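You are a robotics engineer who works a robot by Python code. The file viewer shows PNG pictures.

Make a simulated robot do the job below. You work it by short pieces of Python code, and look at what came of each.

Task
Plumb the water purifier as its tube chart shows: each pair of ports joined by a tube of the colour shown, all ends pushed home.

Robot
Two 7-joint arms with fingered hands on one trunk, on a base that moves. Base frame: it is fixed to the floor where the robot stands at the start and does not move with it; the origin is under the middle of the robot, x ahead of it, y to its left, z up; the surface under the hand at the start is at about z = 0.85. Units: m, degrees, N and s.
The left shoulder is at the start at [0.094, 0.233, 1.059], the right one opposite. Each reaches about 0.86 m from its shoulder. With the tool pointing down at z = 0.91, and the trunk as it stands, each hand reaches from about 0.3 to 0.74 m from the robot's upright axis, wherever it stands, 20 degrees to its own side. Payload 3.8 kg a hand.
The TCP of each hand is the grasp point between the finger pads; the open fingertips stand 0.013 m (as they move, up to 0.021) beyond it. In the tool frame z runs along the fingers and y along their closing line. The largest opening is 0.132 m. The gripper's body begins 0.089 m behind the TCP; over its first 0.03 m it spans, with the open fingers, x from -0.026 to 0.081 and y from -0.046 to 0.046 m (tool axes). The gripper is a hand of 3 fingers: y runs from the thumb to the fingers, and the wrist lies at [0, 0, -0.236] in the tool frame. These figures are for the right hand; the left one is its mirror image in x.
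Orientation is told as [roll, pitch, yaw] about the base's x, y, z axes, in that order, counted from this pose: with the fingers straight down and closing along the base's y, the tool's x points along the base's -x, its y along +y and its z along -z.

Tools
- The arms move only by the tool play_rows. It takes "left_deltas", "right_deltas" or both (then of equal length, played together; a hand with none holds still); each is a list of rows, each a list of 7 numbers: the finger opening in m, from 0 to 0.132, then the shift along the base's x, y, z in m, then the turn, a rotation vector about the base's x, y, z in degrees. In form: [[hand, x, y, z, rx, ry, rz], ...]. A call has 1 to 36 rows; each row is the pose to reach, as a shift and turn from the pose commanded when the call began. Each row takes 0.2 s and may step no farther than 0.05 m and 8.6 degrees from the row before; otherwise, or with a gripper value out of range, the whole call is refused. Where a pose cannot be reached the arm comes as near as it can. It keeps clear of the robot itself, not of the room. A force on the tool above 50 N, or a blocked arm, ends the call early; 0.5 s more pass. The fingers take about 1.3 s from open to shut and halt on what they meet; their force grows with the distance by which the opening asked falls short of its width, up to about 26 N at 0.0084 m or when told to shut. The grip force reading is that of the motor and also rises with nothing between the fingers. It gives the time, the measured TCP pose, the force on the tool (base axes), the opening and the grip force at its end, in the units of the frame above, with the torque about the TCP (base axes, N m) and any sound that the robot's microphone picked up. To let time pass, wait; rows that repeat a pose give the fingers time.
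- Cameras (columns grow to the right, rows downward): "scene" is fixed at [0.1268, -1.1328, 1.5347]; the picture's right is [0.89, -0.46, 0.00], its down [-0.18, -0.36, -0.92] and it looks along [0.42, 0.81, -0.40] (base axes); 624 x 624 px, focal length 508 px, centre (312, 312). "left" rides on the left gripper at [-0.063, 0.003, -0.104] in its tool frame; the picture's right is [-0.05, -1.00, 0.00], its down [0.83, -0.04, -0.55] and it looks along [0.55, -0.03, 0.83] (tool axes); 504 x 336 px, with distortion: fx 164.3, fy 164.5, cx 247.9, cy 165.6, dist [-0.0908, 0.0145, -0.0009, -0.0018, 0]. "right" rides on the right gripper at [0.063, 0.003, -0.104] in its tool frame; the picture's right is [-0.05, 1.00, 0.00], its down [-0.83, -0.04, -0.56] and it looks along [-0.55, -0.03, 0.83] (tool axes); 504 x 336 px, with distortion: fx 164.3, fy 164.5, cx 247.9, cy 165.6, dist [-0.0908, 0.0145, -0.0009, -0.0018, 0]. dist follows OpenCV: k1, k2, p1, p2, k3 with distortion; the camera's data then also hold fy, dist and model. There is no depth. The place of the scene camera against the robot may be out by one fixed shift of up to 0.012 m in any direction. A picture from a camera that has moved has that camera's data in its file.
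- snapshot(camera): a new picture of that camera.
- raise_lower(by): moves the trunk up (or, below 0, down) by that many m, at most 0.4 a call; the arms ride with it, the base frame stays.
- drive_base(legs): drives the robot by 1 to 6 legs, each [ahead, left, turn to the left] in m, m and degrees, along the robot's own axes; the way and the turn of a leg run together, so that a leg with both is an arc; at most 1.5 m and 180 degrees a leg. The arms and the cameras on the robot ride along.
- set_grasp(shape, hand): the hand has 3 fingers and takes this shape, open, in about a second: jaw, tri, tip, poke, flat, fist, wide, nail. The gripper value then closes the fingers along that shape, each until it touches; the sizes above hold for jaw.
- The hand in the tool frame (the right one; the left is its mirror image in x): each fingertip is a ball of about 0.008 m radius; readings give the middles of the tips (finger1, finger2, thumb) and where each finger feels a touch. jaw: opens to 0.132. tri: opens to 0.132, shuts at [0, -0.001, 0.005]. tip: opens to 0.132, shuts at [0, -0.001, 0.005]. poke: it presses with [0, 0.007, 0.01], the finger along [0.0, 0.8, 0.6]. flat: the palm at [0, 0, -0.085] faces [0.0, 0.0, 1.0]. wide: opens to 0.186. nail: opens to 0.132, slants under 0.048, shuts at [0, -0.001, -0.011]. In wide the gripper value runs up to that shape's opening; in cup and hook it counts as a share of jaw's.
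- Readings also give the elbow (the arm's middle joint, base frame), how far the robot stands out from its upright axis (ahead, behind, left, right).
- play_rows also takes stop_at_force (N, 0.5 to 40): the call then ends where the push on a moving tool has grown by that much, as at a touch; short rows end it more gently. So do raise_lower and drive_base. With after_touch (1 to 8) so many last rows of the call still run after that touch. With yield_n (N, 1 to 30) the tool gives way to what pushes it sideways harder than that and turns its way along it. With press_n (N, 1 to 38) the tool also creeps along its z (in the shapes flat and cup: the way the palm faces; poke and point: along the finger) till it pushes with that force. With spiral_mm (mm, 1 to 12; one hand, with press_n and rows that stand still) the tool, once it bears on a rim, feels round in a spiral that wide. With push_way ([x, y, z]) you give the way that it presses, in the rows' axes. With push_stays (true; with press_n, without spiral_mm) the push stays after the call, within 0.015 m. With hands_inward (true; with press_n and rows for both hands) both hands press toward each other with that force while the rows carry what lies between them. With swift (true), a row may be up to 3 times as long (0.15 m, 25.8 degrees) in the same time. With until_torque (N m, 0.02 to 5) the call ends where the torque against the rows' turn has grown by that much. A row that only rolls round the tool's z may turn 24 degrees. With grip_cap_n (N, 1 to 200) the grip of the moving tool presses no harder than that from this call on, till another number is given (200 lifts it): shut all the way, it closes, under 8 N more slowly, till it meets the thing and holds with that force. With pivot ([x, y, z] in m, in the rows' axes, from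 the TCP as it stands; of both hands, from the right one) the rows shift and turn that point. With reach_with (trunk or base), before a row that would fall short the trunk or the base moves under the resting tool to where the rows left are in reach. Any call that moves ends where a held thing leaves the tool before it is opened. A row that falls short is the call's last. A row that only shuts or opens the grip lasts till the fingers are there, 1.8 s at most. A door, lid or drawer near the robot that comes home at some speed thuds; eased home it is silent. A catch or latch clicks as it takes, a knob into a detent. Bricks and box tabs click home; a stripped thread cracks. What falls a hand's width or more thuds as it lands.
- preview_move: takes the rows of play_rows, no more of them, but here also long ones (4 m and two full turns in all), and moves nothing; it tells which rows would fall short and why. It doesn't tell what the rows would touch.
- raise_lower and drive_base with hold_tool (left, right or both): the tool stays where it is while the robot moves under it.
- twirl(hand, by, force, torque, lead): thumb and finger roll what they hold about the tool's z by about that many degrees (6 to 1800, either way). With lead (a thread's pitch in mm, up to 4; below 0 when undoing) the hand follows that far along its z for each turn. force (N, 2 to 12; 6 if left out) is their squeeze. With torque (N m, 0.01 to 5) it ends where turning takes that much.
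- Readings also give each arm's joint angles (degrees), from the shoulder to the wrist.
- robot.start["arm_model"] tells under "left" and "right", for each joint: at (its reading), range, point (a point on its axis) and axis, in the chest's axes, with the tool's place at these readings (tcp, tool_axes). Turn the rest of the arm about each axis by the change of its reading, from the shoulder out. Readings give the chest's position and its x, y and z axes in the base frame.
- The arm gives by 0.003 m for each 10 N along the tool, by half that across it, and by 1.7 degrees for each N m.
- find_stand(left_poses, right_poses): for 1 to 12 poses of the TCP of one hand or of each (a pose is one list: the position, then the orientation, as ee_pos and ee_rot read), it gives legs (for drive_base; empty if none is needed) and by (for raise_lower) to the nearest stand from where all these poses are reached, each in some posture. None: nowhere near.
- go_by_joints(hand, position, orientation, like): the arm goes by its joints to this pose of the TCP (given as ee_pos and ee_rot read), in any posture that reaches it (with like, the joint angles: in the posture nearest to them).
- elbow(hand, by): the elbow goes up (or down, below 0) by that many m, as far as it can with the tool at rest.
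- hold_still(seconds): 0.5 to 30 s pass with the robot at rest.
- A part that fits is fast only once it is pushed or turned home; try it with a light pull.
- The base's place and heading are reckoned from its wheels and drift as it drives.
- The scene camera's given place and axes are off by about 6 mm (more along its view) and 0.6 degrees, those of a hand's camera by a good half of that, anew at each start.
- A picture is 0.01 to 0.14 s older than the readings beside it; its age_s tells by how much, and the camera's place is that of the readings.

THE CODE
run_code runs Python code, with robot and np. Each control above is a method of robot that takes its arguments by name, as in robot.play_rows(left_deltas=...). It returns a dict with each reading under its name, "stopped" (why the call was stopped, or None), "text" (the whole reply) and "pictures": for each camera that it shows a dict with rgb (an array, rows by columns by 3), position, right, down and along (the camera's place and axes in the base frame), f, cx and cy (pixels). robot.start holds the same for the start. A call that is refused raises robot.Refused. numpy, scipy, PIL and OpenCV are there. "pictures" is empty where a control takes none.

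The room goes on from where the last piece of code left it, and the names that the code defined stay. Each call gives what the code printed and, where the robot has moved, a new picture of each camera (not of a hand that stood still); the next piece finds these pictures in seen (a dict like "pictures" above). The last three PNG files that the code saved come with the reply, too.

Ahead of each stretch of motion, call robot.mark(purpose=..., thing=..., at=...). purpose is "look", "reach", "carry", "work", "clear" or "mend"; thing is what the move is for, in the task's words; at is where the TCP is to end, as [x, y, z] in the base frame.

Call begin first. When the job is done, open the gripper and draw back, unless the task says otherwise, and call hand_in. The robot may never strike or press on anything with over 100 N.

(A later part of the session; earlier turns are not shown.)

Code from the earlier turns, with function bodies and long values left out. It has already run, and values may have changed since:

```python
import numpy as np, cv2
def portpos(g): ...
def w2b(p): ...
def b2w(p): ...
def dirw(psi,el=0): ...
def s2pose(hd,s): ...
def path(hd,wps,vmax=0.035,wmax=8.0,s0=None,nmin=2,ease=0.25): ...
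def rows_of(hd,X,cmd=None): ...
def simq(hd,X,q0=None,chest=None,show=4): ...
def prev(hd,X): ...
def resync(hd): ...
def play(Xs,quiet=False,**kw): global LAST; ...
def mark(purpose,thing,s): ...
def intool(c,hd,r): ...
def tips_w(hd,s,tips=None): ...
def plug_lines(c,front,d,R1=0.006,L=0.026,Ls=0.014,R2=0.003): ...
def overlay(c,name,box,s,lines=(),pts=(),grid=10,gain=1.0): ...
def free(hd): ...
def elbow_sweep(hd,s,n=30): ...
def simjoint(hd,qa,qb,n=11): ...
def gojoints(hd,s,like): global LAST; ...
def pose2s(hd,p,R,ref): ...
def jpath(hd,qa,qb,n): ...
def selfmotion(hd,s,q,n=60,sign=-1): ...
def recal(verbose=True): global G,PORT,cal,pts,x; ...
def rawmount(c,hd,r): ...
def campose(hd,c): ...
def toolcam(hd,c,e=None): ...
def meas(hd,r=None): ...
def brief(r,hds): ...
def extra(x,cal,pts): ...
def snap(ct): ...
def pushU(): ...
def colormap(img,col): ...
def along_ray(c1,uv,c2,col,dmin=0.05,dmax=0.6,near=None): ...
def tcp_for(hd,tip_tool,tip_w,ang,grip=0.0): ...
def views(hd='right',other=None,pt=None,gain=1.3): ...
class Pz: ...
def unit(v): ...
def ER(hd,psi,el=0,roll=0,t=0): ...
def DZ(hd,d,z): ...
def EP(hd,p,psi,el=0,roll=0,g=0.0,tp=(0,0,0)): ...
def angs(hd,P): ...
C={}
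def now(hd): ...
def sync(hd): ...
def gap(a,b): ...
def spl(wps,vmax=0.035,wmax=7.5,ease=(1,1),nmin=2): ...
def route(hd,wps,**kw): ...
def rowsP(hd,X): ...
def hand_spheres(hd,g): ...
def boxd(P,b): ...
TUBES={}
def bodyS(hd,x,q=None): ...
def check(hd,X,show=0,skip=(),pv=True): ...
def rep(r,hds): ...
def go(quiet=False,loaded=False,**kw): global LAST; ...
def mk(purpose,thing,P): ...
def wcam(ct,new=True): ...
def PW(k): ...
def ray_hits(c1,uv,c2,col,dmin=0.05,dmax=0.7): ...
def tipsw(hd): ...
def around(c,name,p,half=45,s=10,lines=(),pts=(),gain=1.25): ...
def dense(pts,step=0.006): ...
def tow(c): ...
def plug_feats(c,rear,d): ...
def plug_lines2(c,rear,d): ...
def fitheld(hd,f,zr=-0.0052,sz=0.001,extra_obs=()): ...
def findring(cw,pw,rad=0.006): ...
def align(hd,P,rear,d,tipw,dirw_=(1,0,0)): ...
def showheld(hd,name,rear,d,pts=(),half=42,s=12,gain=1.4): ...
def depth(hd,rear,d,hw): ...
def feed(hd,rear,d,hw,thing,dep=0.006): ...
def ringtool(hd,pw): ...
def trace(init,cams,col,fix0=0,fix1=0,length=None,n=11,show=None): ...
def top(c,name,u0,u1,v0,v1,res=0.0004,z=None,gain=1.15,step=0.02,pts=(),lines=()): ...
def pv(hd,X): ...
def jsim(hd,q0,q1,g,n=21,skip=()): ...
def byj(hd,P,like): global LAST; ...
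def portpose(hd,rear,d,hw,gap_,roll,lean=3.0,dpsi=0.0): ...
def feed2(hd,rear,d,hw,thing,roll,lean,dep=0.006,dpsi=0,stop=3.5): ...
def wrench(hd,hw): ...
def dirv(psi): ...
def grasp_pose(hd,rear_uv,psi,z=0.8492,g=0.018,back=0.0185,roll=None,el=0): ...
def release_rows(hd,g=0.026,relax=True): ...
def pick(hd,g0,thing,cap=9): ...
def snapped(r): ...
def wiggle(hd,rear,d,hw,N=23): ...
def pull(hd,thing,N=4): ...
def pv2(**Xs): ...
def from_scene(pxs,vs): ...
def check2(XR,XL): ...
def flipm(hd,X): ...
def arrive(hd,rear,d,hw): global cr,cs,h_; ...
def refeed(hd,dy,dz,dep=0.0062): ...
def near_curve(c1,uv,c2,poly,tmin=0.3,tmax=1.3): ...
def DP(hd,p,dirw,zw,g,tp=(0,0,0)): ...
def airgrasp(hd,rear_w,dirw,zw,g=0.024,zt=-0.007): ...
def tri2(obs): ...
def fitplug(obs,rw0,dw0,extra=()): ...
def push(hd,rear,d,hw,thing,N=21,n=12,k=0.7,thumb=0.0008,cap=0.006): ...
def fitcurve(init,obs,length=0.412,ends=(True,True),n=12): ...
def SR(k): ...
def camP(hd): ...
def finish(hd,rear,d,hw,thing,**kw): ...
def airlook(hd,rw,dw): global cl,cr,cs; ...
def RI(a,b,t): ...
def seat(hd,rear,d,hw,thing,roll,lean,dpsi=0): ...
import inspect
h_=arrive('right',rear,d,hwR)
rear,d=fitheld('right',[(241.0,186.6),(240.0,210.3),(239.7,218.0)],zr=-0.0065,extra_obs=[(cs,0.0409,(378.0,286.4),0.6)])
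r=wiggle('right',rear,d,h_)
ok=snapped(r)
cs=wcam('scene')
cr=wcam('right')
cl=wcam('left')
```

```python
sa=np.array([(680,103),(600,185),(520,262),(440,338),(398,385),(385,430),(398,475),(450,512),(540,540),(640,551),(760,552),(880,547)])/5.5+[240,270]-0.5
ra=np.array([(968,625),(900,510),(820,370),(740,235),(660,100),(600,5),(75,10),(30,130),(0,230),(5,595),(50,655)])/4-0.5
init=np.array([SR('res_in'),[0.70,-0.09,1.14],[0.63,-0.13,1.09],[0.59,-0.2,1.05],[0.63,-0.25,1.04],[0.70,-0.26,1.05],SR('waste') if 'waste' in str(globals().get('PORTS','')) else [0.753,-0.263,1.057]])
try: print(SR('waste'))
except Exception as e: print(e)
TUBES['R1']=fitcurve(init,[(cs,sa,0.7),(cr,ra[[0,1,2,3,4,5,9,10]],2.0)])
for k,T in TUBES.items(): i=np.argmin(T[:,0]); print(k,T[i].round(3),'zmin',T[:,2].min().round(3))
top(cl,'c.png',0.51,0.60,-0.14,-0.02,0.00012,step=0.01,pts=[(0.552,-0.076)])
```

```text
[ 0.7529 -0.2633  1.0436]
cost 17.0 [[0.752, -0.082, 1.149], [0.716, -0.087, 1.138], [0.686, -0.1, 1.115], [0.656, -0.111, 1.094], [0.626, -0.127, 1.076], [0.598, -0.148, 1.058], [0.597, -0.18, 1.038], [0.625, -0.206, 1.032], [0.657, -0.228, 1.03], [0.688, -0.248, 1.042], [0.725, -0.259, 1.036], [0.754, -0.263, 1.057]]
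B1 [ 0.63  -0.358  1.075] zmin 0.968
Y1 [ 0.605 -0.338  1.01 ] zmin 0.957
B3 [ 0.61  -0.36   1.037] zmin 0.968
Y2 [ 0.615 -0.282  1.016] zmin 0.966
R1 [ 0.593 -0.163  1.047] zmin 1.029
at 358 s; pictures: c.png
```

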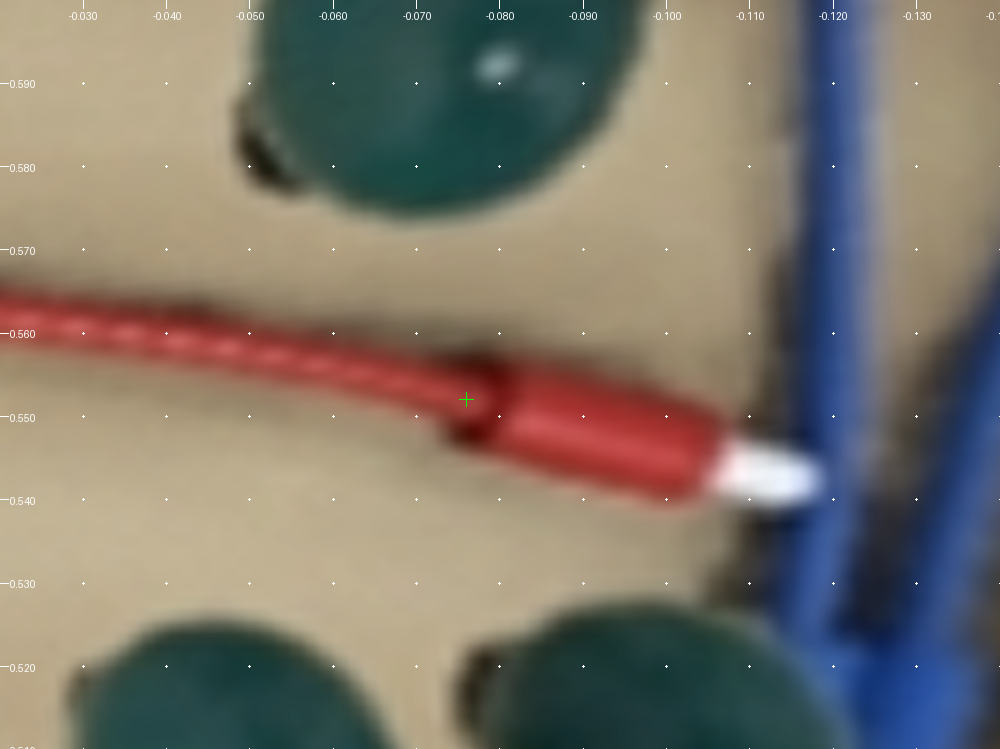

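```python
R_=release_rows('right'); a=R_[-1]
w1=a.mv(-a.R[:,2]*0.032+[-0.006,0,0])
w2=EP('right',[0.655,-0.175,1.215],-3,5,18,0.024)
wR=EP('right',[0.54,-0.30,1.20],-25,0,3,0.02)
XR=R_+spl([a,w1,w2,wR],vmax=0.035)
hvL=grasp_pose('left',(0.5517,-0.077),-104,z=0.877)
b=C['left']
XL0=spl([b,Pz([0.553,-0.035,0.925],RI(b,hvL,0.65),0.019),hvL],vmax=0.022)
XL=[b]*(len(XR)-len(XL0)+1)+XL0; XR=XR+[XR[-1]]
check('right',XR,pv=False); check('left',XL,pv=False); check2(XR,XL); flipm('right',XR); print(pv2(right=XR,left=XL))
```

```text
right rows 14 margin 17 ikerr 0.0 q end [127, 72, -75, 111, 126, -98, 6] {'unit': (0.027, 0, 9), 'uv': (0.027, 2, 40), 'tank': (0.012, 3, 32), 'R1': (0.006, 0, 18)}
left rows 14 margin 19 ikerr 0.0 q end [99, 50, -93, 116, -90, 71, 72] {'table': (0.029, 13, 18)}
arm gap min 0.118 at 4
flip margin 40 at 12
every row is in reach
left fingertips at the last pose, as now bent (base frame): [[0.506, -0.186, 0.888], [0.495, -0.207, 0.887], [0.533, -0.215, 0.887]]
right fingertips at the last pose, as now bent (base frame): [[0.431, -0.421, 1.21], [0.449, -0.437, 1.211], [0.43, -0.441, 1.21]]
at 358 s; pictures: scene
```

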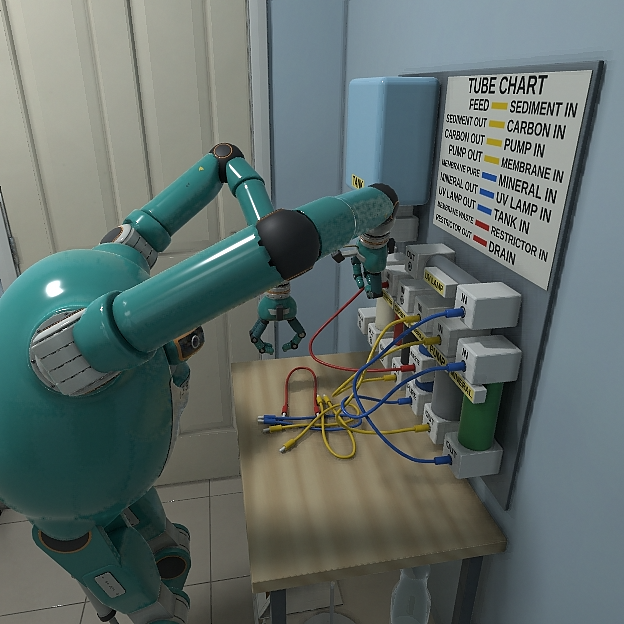

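```python
mk('clear','red tube at RESTRICTOR IN',wR)
r=go(right=XR[:6],loaded=True) if False else None
mk('reach','second red tube',hvL)
r=go(right=XR,left=XL,loaded=True)
cl=wcam('left'); cr=wcam('right'); cs=wcam('scene')
top(cl,'c.png',0.51,0.60,-0.14,-0.02,0.00012,step=0.01,pts=[(0.5517,-0.077)])
```

```text
left t 363.3 p [ 0.5531 -0.0574  0.8775] ang [-103.4   -0.4   -1.9] err [-3.1  1.7  0.5] F [0.1 0.1 0.6] Fm  w 0.019 gf 0.1 q [122, 42, -122, 116, -77, 46, 71]
right t 363.3 p [ 0.5373 -0.3     1.2005] ang [-25.   -0.2   2.9] err [-2.7 -0.   0.5] F [ 0.   0.3 -0.3] Fm  w 0.0195 gf 0.2 q [150, 72, -105, 111, 134, -86, -4]
at 363 s; pictures: scene, right, left, c.png
```

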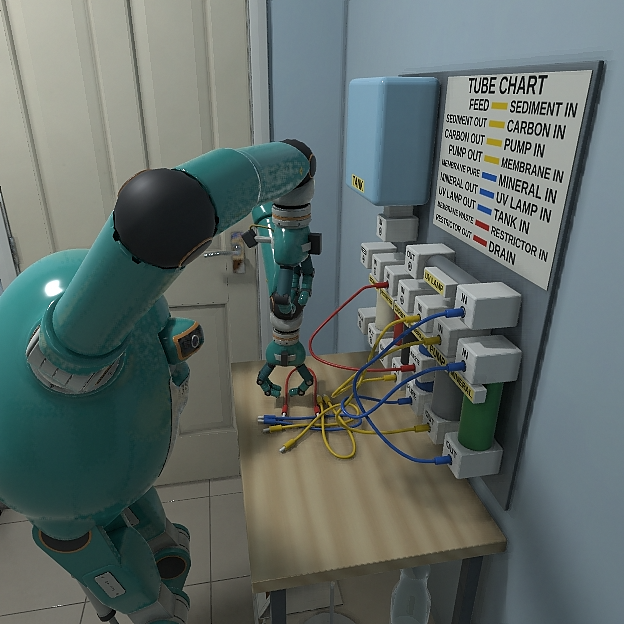

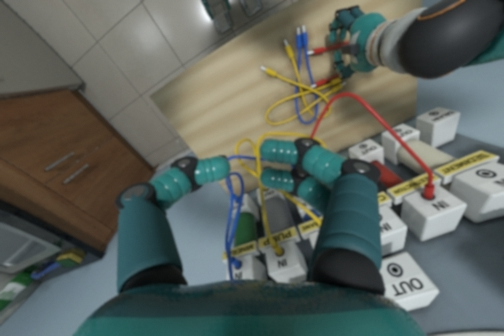

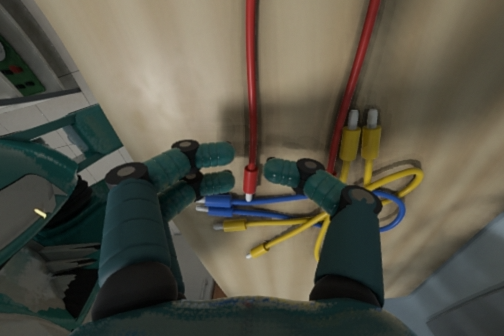

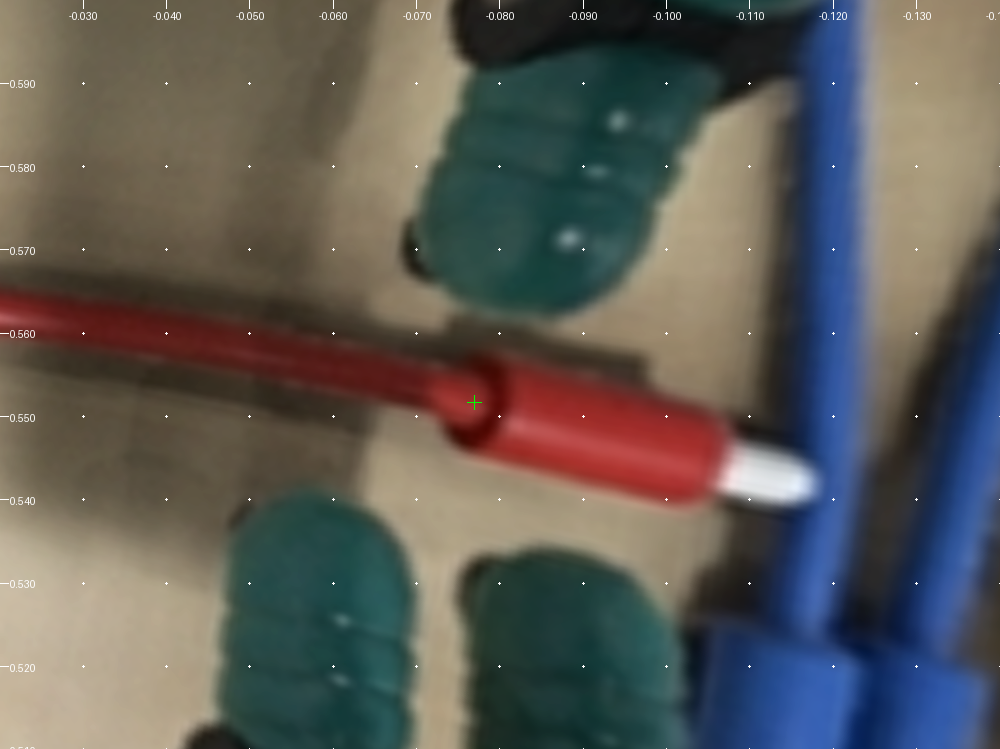

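```python
r=pick('left',grasp_pose('left',(0.5515,-0.0768),-103.5,g=0.018),'second red tube')
```

```text
left t 364.6 p [ 0.5516 -0.0585  0.8493] ang [-103.4   -0.4   -1.9] err [-4.2  0.3  0.1] F [-0.2 -0.3  0.4] Fm  w 0.019 gf 0.1 q [119, 40, -123, 115, -81, 44, 73]
left t 366.4 p [ 0.5523 -0.058   0.8482] ang [-103.4   -0.5   -1.8] err [-3.6  0.8 -1. ] F [ 0.3 -0.3  2.3] Fm [0.1 0.1 2. ] w 0.0 gf 9.2 q [118, 40, -123, 115, -81, 44, 73]
   tips [[-0.0119, 0.0064, -0.0106], [0.0117, 0.0065, -0.011], [-0.0005, -0.011, -0.0125]] touch [None, None, [0.0001, -0.0114, -0.0025]]
at 367 s; pictures: scene, left, a.png
```

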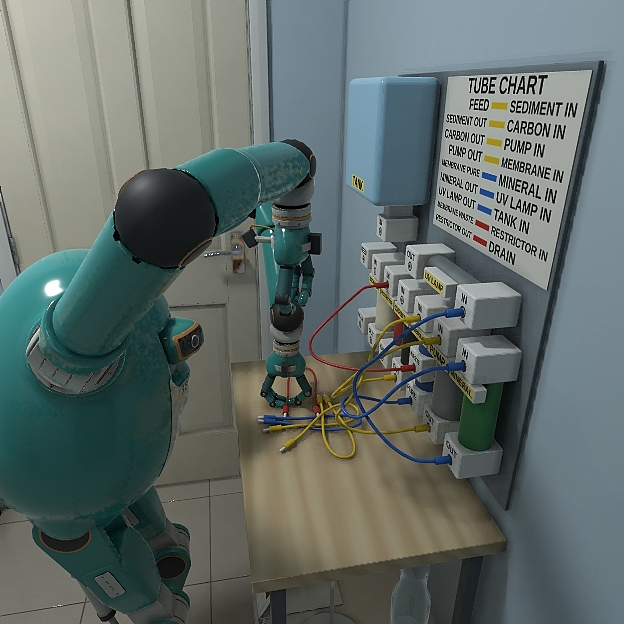

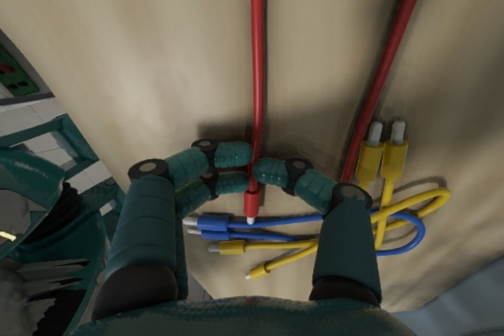

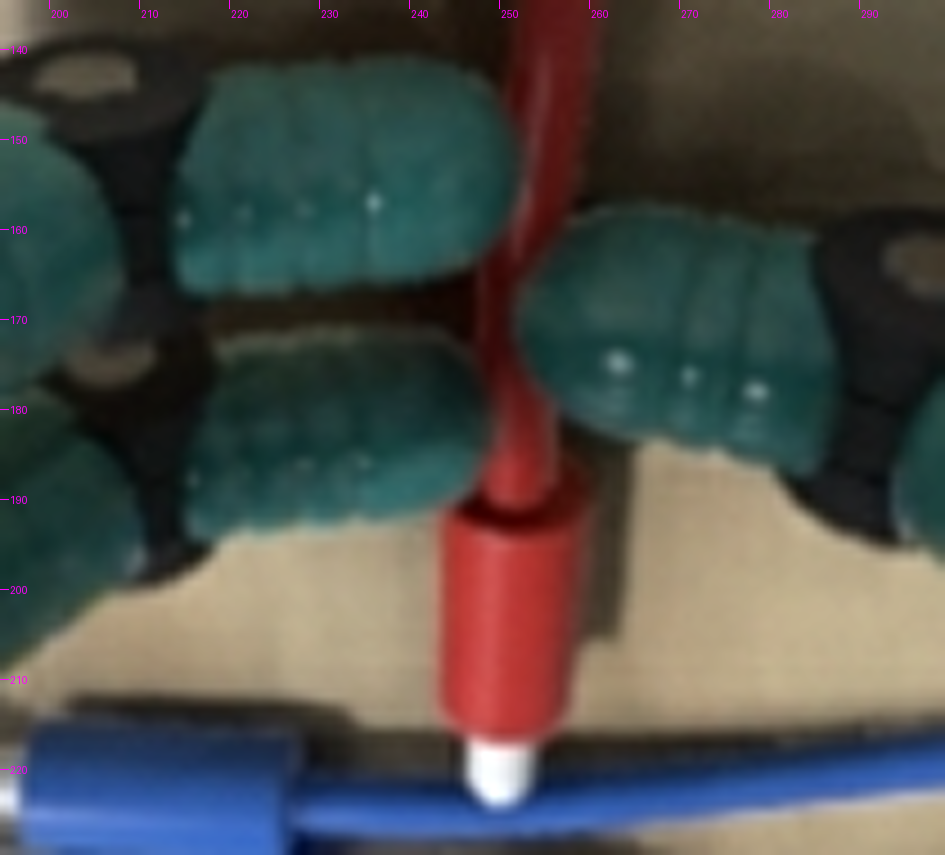

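```python
a=now('left'); a.g=0; C['left']=a
L_=[a.mv([0,0,0.004]),a.mv([0,0,0.012]),a.mv([0,0.001,0.024])]
top_=EP('left',[0.575,0.06,1.20],-30,2,-8,0)
X=L_+spl([L_[-1],EP('left',[0.558,-0.025,0.97],-92,0,-3,0),EP('left',[0.568,0.035,1.11],-62,0,-5,0),top_],vmax=0.03,ease=(0,1))
check('left',X,pv=False); print(pv2(left=X)[:200])
mk('carry','second red tube',top_)
r=go(left=X,loaded=True); C['left'].g=0
cl=wcam('left'); cr=wcam('right'); cs=wcam('scene'); overlay(cl,'a.png',(225,165,290,240),12,gain=1.3)
```

```text
left rows 17 margin 19 ikerr 0.0 q end [130, 79, -88, 103, -50, 96, 114] {'table': (0.004, 0, 18)}
every row is in reach
left fingertips at the last pose, as now bent (base frame): [[0.558, -0.092, 1.209], [0.575, -0.109, 1.211], [0.579, -0.088, 1.209]]
left t 370.6 p [0.5752 0.0589 1.1999] ang [-29.8   2.1  -8.3] err [ 0.2 -1.1 -0.1] F [-0.5 -0.5 -1.2] Fm  w 0.0 gf 9.1 q [149, 77, -114, 103, -44, 87, 106]
   tips [[-0.0119, 0.0064, -0.0106], [0.0117, 0.0065, -0.011], [-0.0005, -0.011, -0.0125]] touch None
at 372 s; pictures: scene, left, a.png
```

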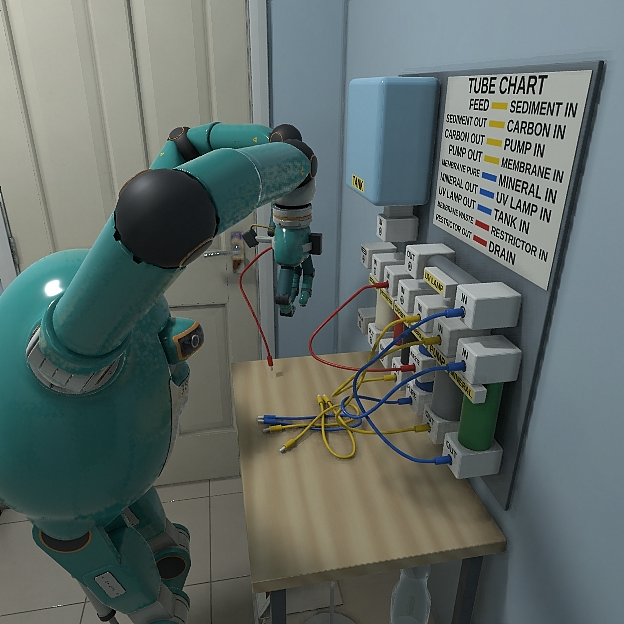

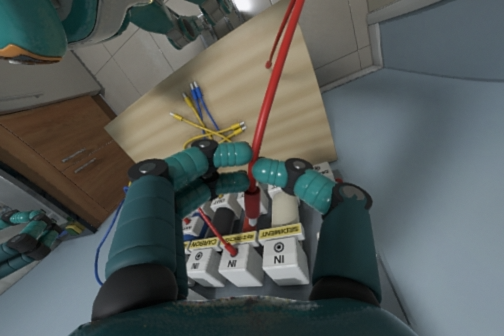

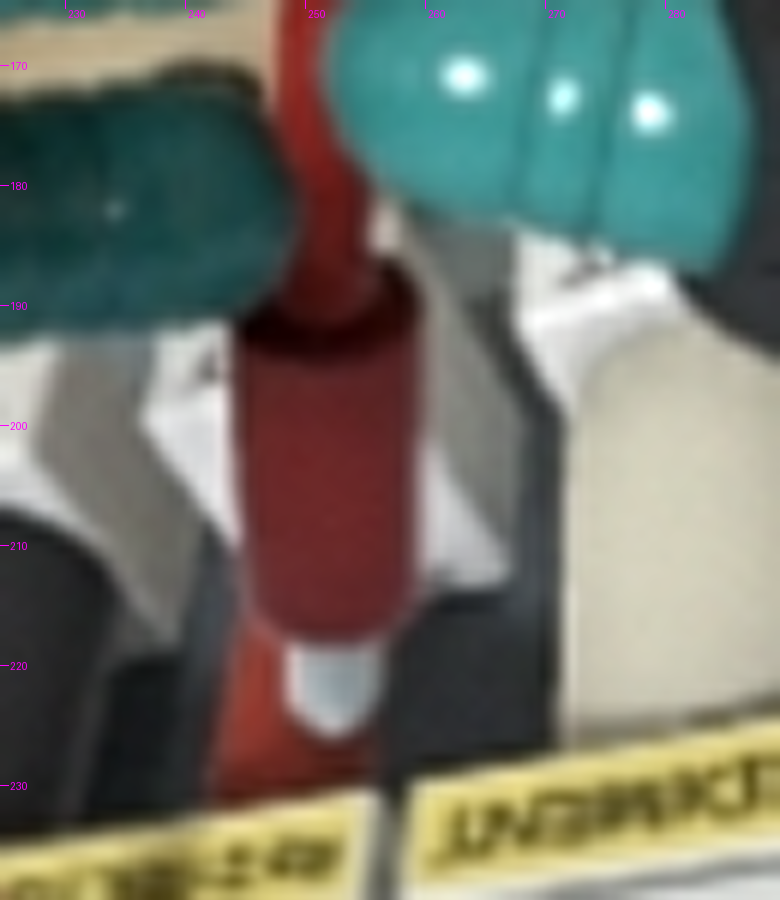

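```python
rearL,dL=fitheld('left',[(251.6,194.3),(252.2,218.2),(252.3,226)],zr=-0.0065)
overlay(cs,'a.png',(230,235,300,385),7,gain=1.2); overlay(cl,'b.png',(240,0,320,90),10,gain=1.2)
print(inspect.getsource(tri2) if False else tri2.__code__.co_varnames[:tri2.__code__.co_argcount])
hwL=PW('res_out')
for roll in (-25,-35,-45,-55):
    pf=portpose('left',rearL,dL,hwL,-0.0154,roll,4); print(roll,pf.p.round(3),np.round(angs('left',pf),1)); check('left',spl([C['left'],pf.mv([-0.04,0,0]),pf],vmax=0.04)[-4:],pv=False)
```

```text
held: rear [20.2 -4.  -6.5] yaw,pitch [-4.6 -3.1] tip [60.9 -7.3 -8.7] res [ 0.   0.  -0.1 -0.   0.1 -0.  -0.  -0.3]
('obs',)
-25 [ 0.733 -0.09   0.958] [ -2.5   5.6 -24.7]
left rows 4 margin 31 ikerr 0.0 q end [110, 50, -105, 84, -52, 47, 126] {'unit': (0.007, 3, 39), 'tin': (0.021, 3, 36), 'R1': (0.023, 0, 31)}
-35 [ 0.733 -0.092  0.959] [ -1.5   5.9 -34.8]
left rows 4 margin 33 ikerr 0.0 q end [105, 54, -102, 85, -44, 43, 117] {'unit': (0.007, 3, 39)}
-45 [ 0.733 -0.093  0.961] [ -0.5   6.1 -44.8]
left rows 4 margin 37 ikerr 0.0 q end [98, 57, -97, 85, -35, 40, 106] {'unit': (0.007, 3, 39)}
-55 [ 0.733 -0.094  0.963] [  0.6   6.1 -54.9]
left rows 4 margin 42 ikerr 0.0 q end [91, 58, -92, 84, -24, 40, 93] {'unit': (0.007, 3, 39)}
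at 372 s; pictures: a.png, b.png
```

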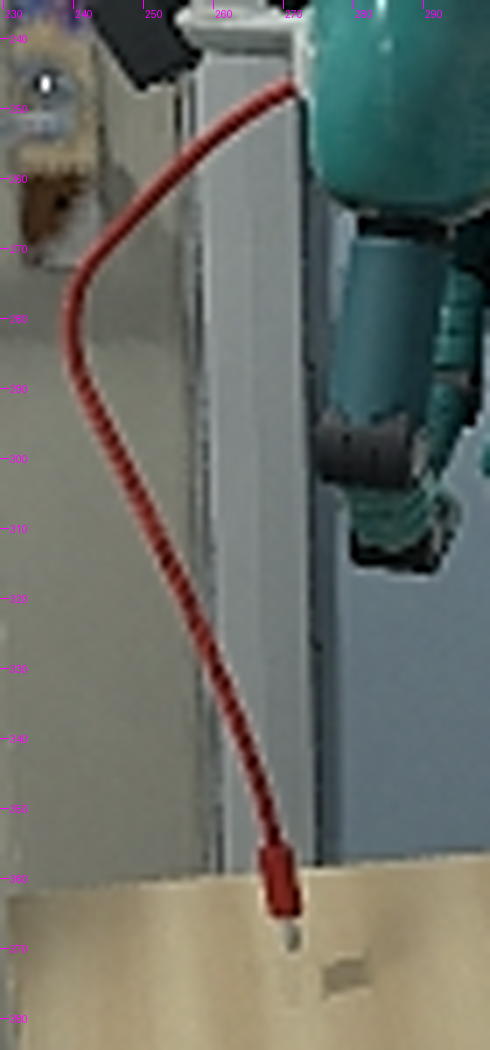

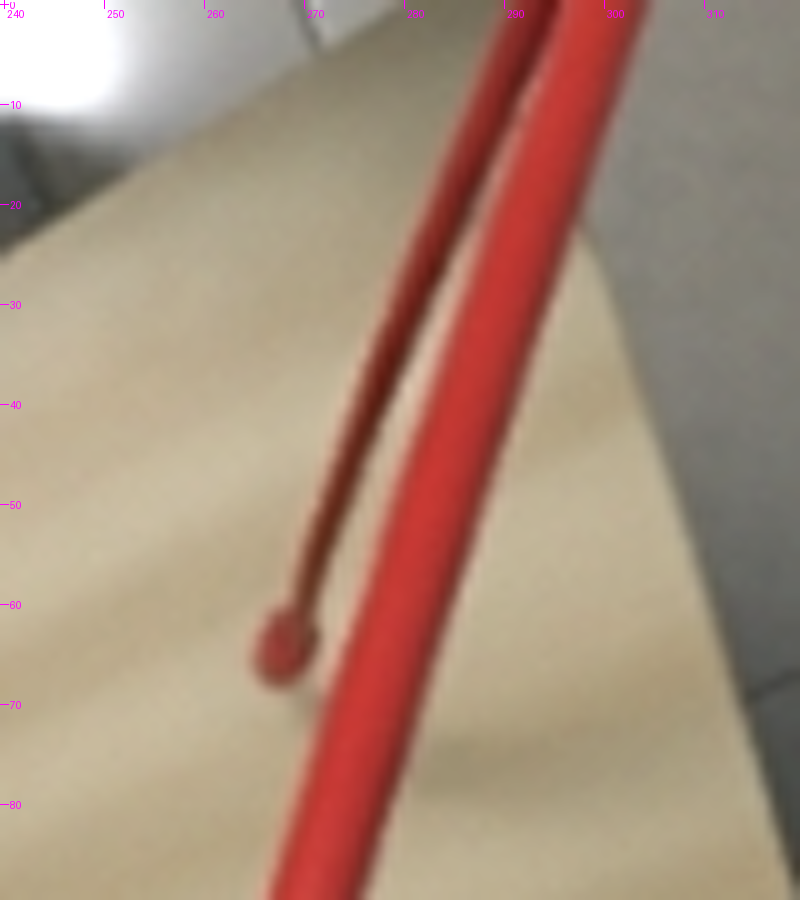

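```python
print(tri2([(cs,(269.5,360)),(cl,(268,64))]))
pe=portpose('left',rearL,dL,hwL,0.02,-35,4); a=C['left']
w1=EP('left',[0.615,0.05,1.125],-21,3,-16,0); w2=EP('left',[0.655,-0.015,1.025],-10,5,-28,0); w3=pe.mv([-0.02,0.012,0.008])
X=spl([a,w1,w2,w3,pe],vmax=0.025)
check('left',X,pv=False); print(pv2(left=X)[:30])
mk('carry','second red tube to RESTRICTOR OUT',pe)
r=go(left=X,loaded=True); C['left'].g=0
h_=arrive('left',rearL,dL,hwL)
```

```text
(array([0.5338, 0.0801, 0.8954]), [[-0.1, -0.0], [0.0, 0.1]])
left rows 15 margin 26 ikerr 0.0 q end [99, 59, -92, 95, -58, 44, 129] {}
every row is in reach
left fin
left t 375.3 p [ 0.6983 -0.0928  0.9572] ang [ -1.3   5.5 -35.1] err [ 0.5 -1.2 -1.9] F [-0.9  0.1 -0.7] Fm  w 0.0 gf 9.2 q [113, 57, -113, 95, -37, 34, 115]
   tips [[-0.0119, 0.0064, -0.0106], [0.0117, 0.0065, -0.011], [-0.0005, -0.011, -0.0125]] touch None
ring [ 0.  -2.6 -0.8] 0.62
at 375 s; pictures: scene, left, a.png, b.png
```

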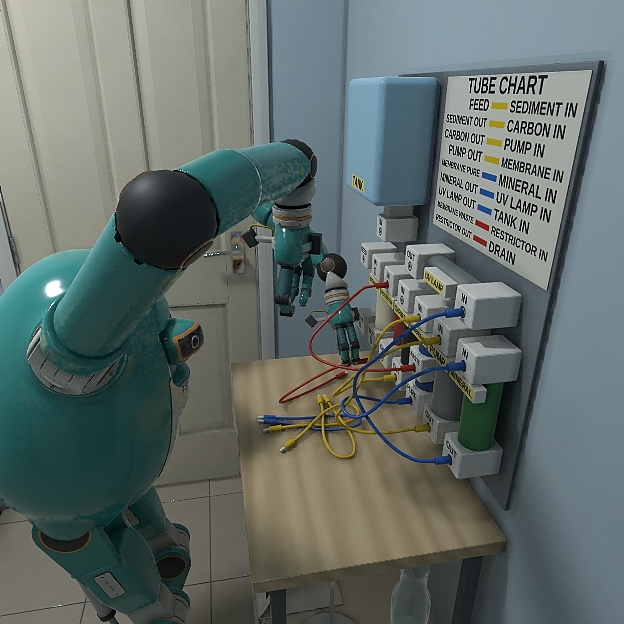

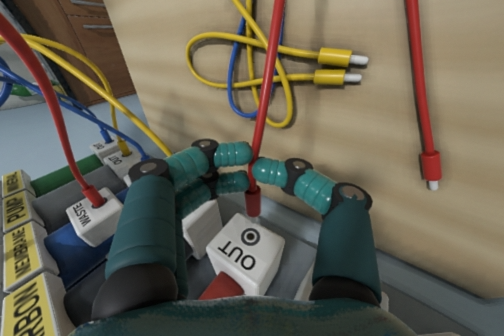

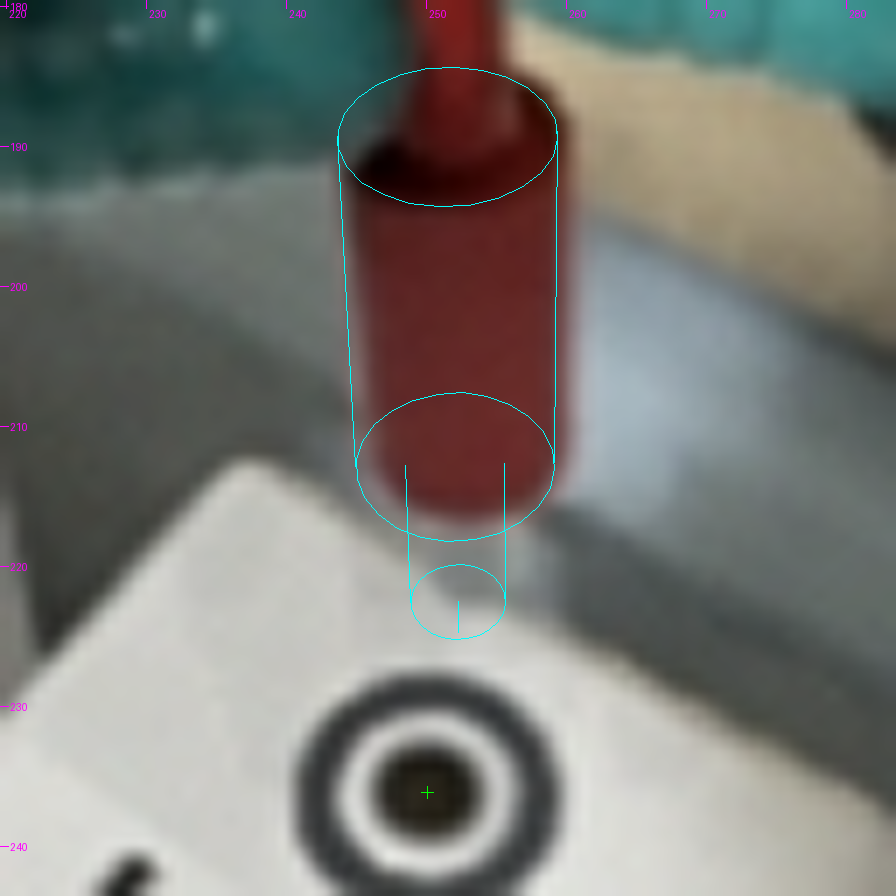

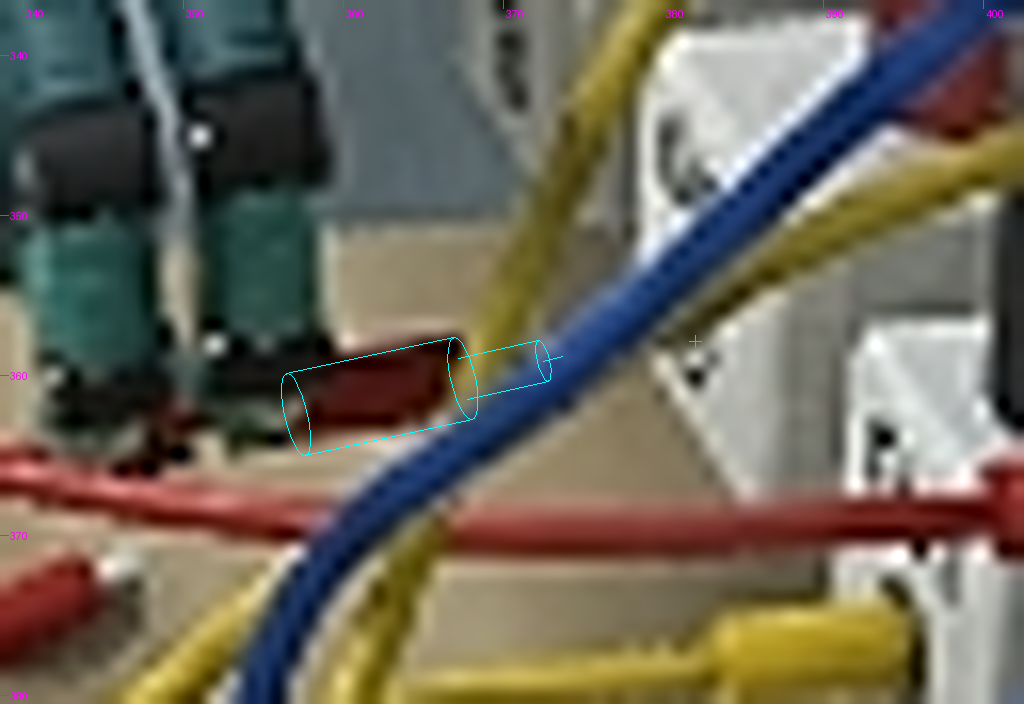

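```python
cl=wcam('left'); overlay(cl,'a.png',(230,178,276,246),14,gain=1.4)
top(cl,'c.png',0.60,0.78,-0.10,0.14,0.00022,step=0.02)
rearL,dL=fitheld('left',[(252.3,193.8),(253.2,216.6),(253.5,224)],zr=-0.0065)
```

```text
held: rear [19.4 -4.4 -6.5] yaw,pitch [-5.5 -0.7] tip [60.1 -8.3 -6.9] res [-0.  -0.1  0.   0.2 -0.  -0.1  0.  -0.1]
at 375 s; pictures: a.png, c.png
```

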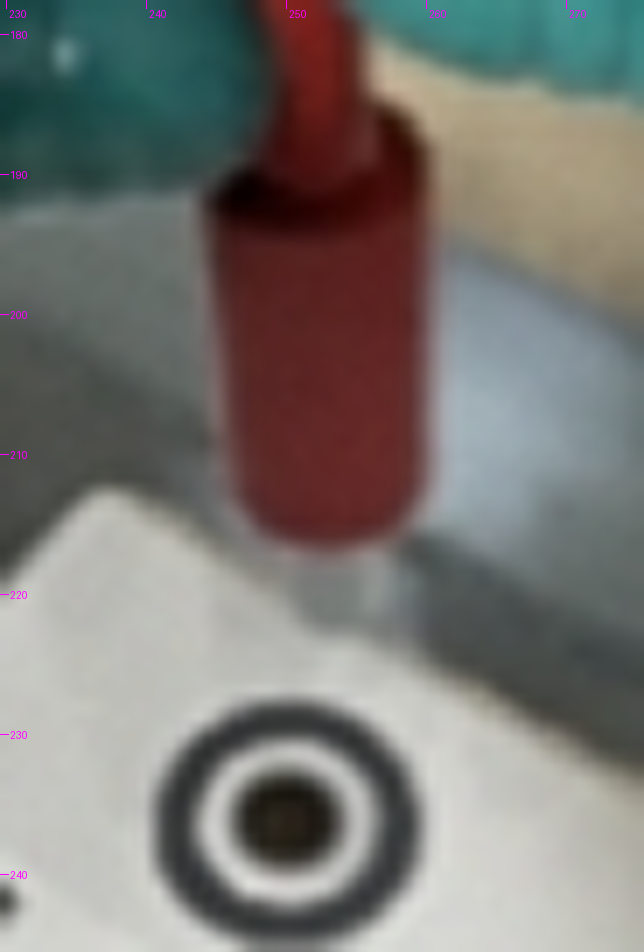

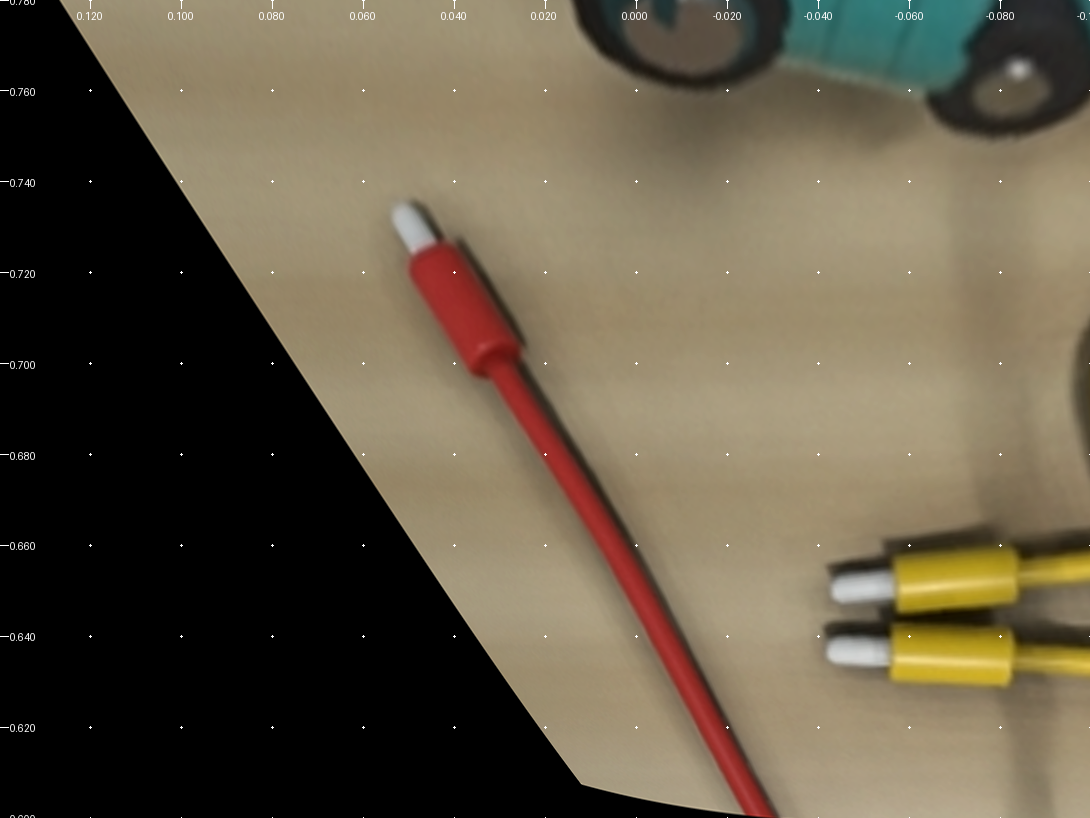

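```python
ok=seat('left',rearL,dL,h_,'second red tube at RESTRICTOR OUT',-35,4)
```

```text
tip-hole [-20.    1.5  -3.7]
left t 377.2 p [ 0.7251 -0.0918  0.9615] ang [ -2.2   6.8 -34.8] err [0.8 1.5 1.5] F [-2.5 -0.5 -0.3] Fm  w 0.0 gf 9.7 q [111, 54, -111, 88, -36, 38, 111]
   tips [[-0.0119, 0.0064, -0.0106], [0.0117, 0.0065, -0.011], [-0.0005, -0.011, -0.0125]] touch None
depth [6.8 1.6 1.9]
side shift [0.  2.  1.6]
left t 379.7 p [ 0.7372 -0.0923  0.9624] ang [ -2.7   6.3 -34.6] err [13.  -1.   0.9] F [-21.6   0.2   2.7] Fm [-18.5  -0.2   1.2] w 0.0 gf 8.9 q [110, 52, -110, 83, -35, 42, 109]
   tips [[-0.0119, 0.0064, -0.0106], [0.0117, 0.0065, -0.011], [-0.0004, -0.01, -0.0127]] touch [None, [0.0144, 0.0038, -0.0103], None]
  >> heard: snap
depth [19.1  0.5  2.4]
F [-18.5  -0.2   1.2] M at hole [-0.003 -0.096  0.   ]
left t 380.9 p [ 0.7326 -0.0894  0.9635] ang [ -2.1   6.9 -34.8] err [0.1 2.9 1.1] F [ 5.7 -0.8 -0.1] Fm [ 3.2 -0.6 -0.5] w 0.0 gf 9.2 q [111, 54, -110, 87, -36, 39, 111]
   tips [[-0.0111, 0.0054, -0.0099], [0.0117, 0.0065, -0.011], [-0.0004, -0.01, -0.0127]] touch None
pull moved mm -4.7
SNAP True
at 381 s; pictures: scene, left, a.png, b.png
```

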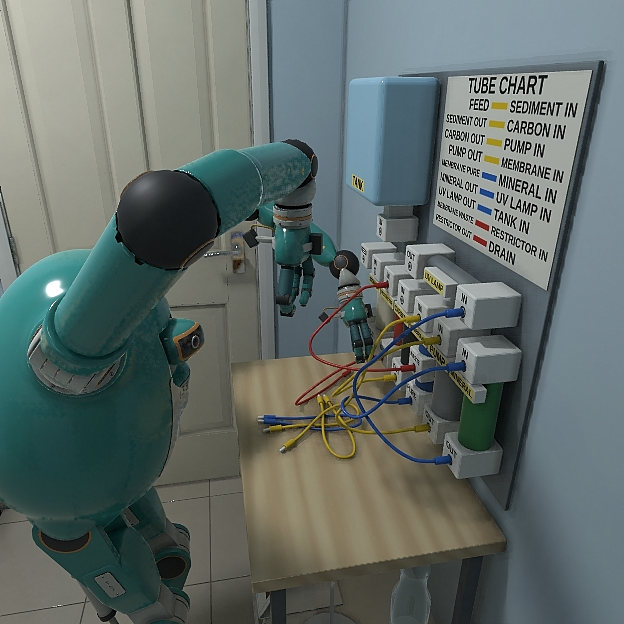

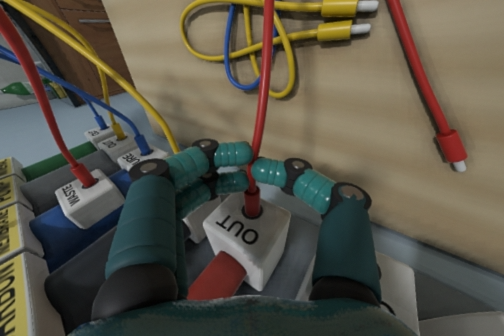

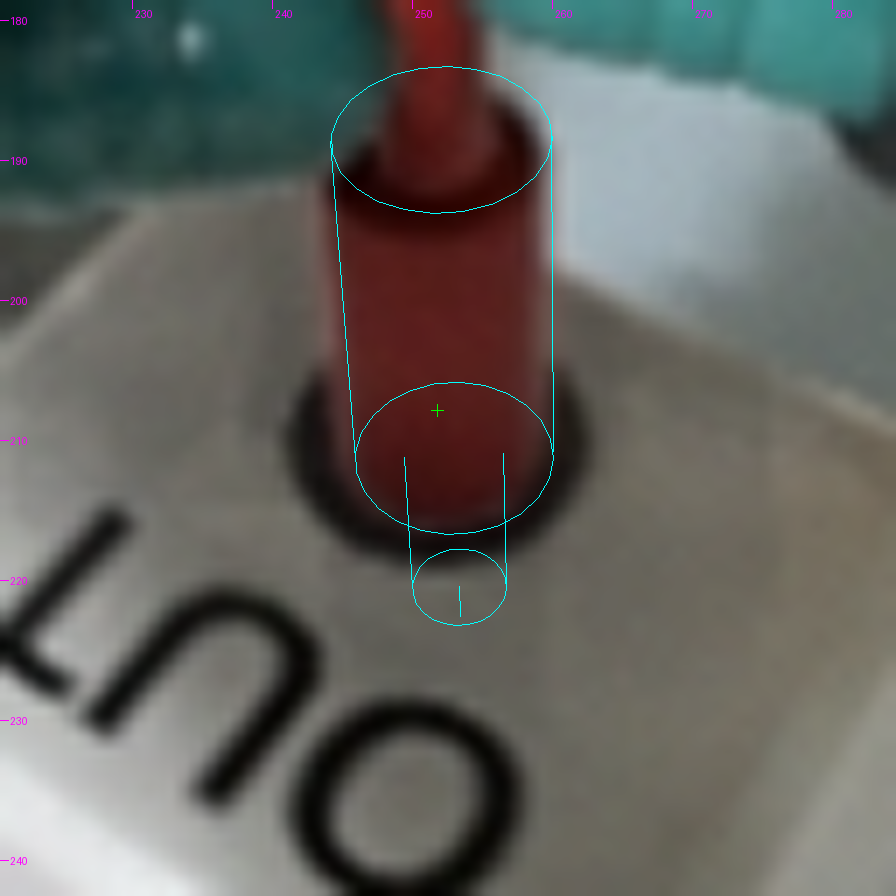

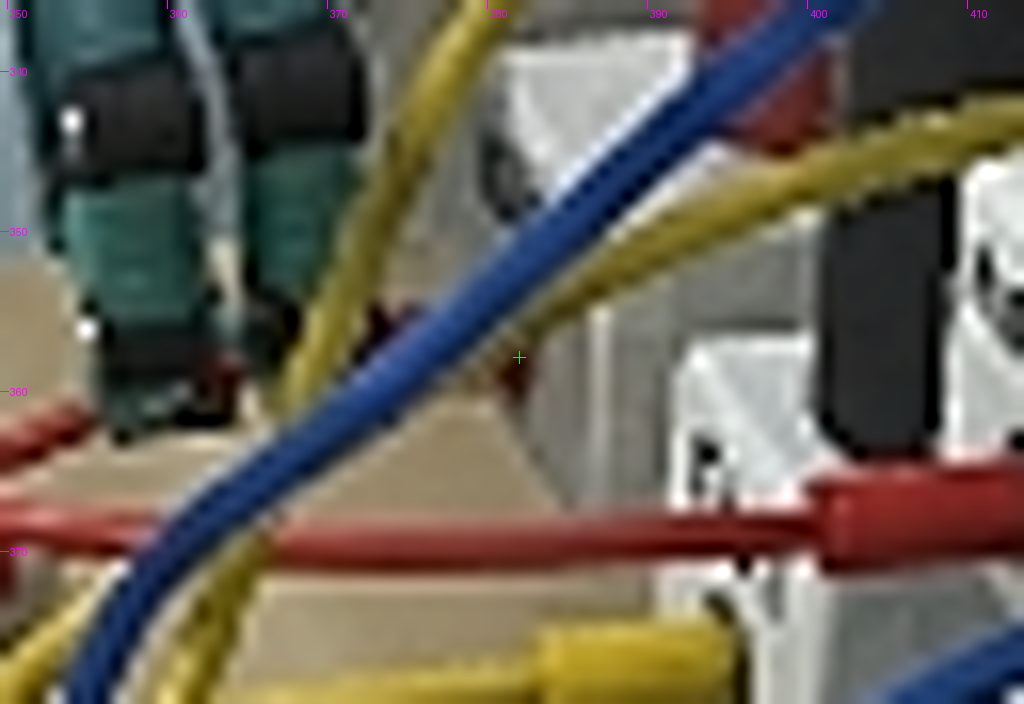

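```python
cl=wcam('left'); cs=wcam('scene'); cr=wcam('right')
top(cl,'c.png',0.64,0.80,-0.06,0.12,0.00018,step=0.02)
overlay(cs,'a.png',(250,320,410,470),7,gain=1.2)
overlay(cr,'b.png',(240,0,480,200),4.6,gain=1.2,grid=20)
```

```text
at 381 s; pictures: c.png, a.png, b.png
```

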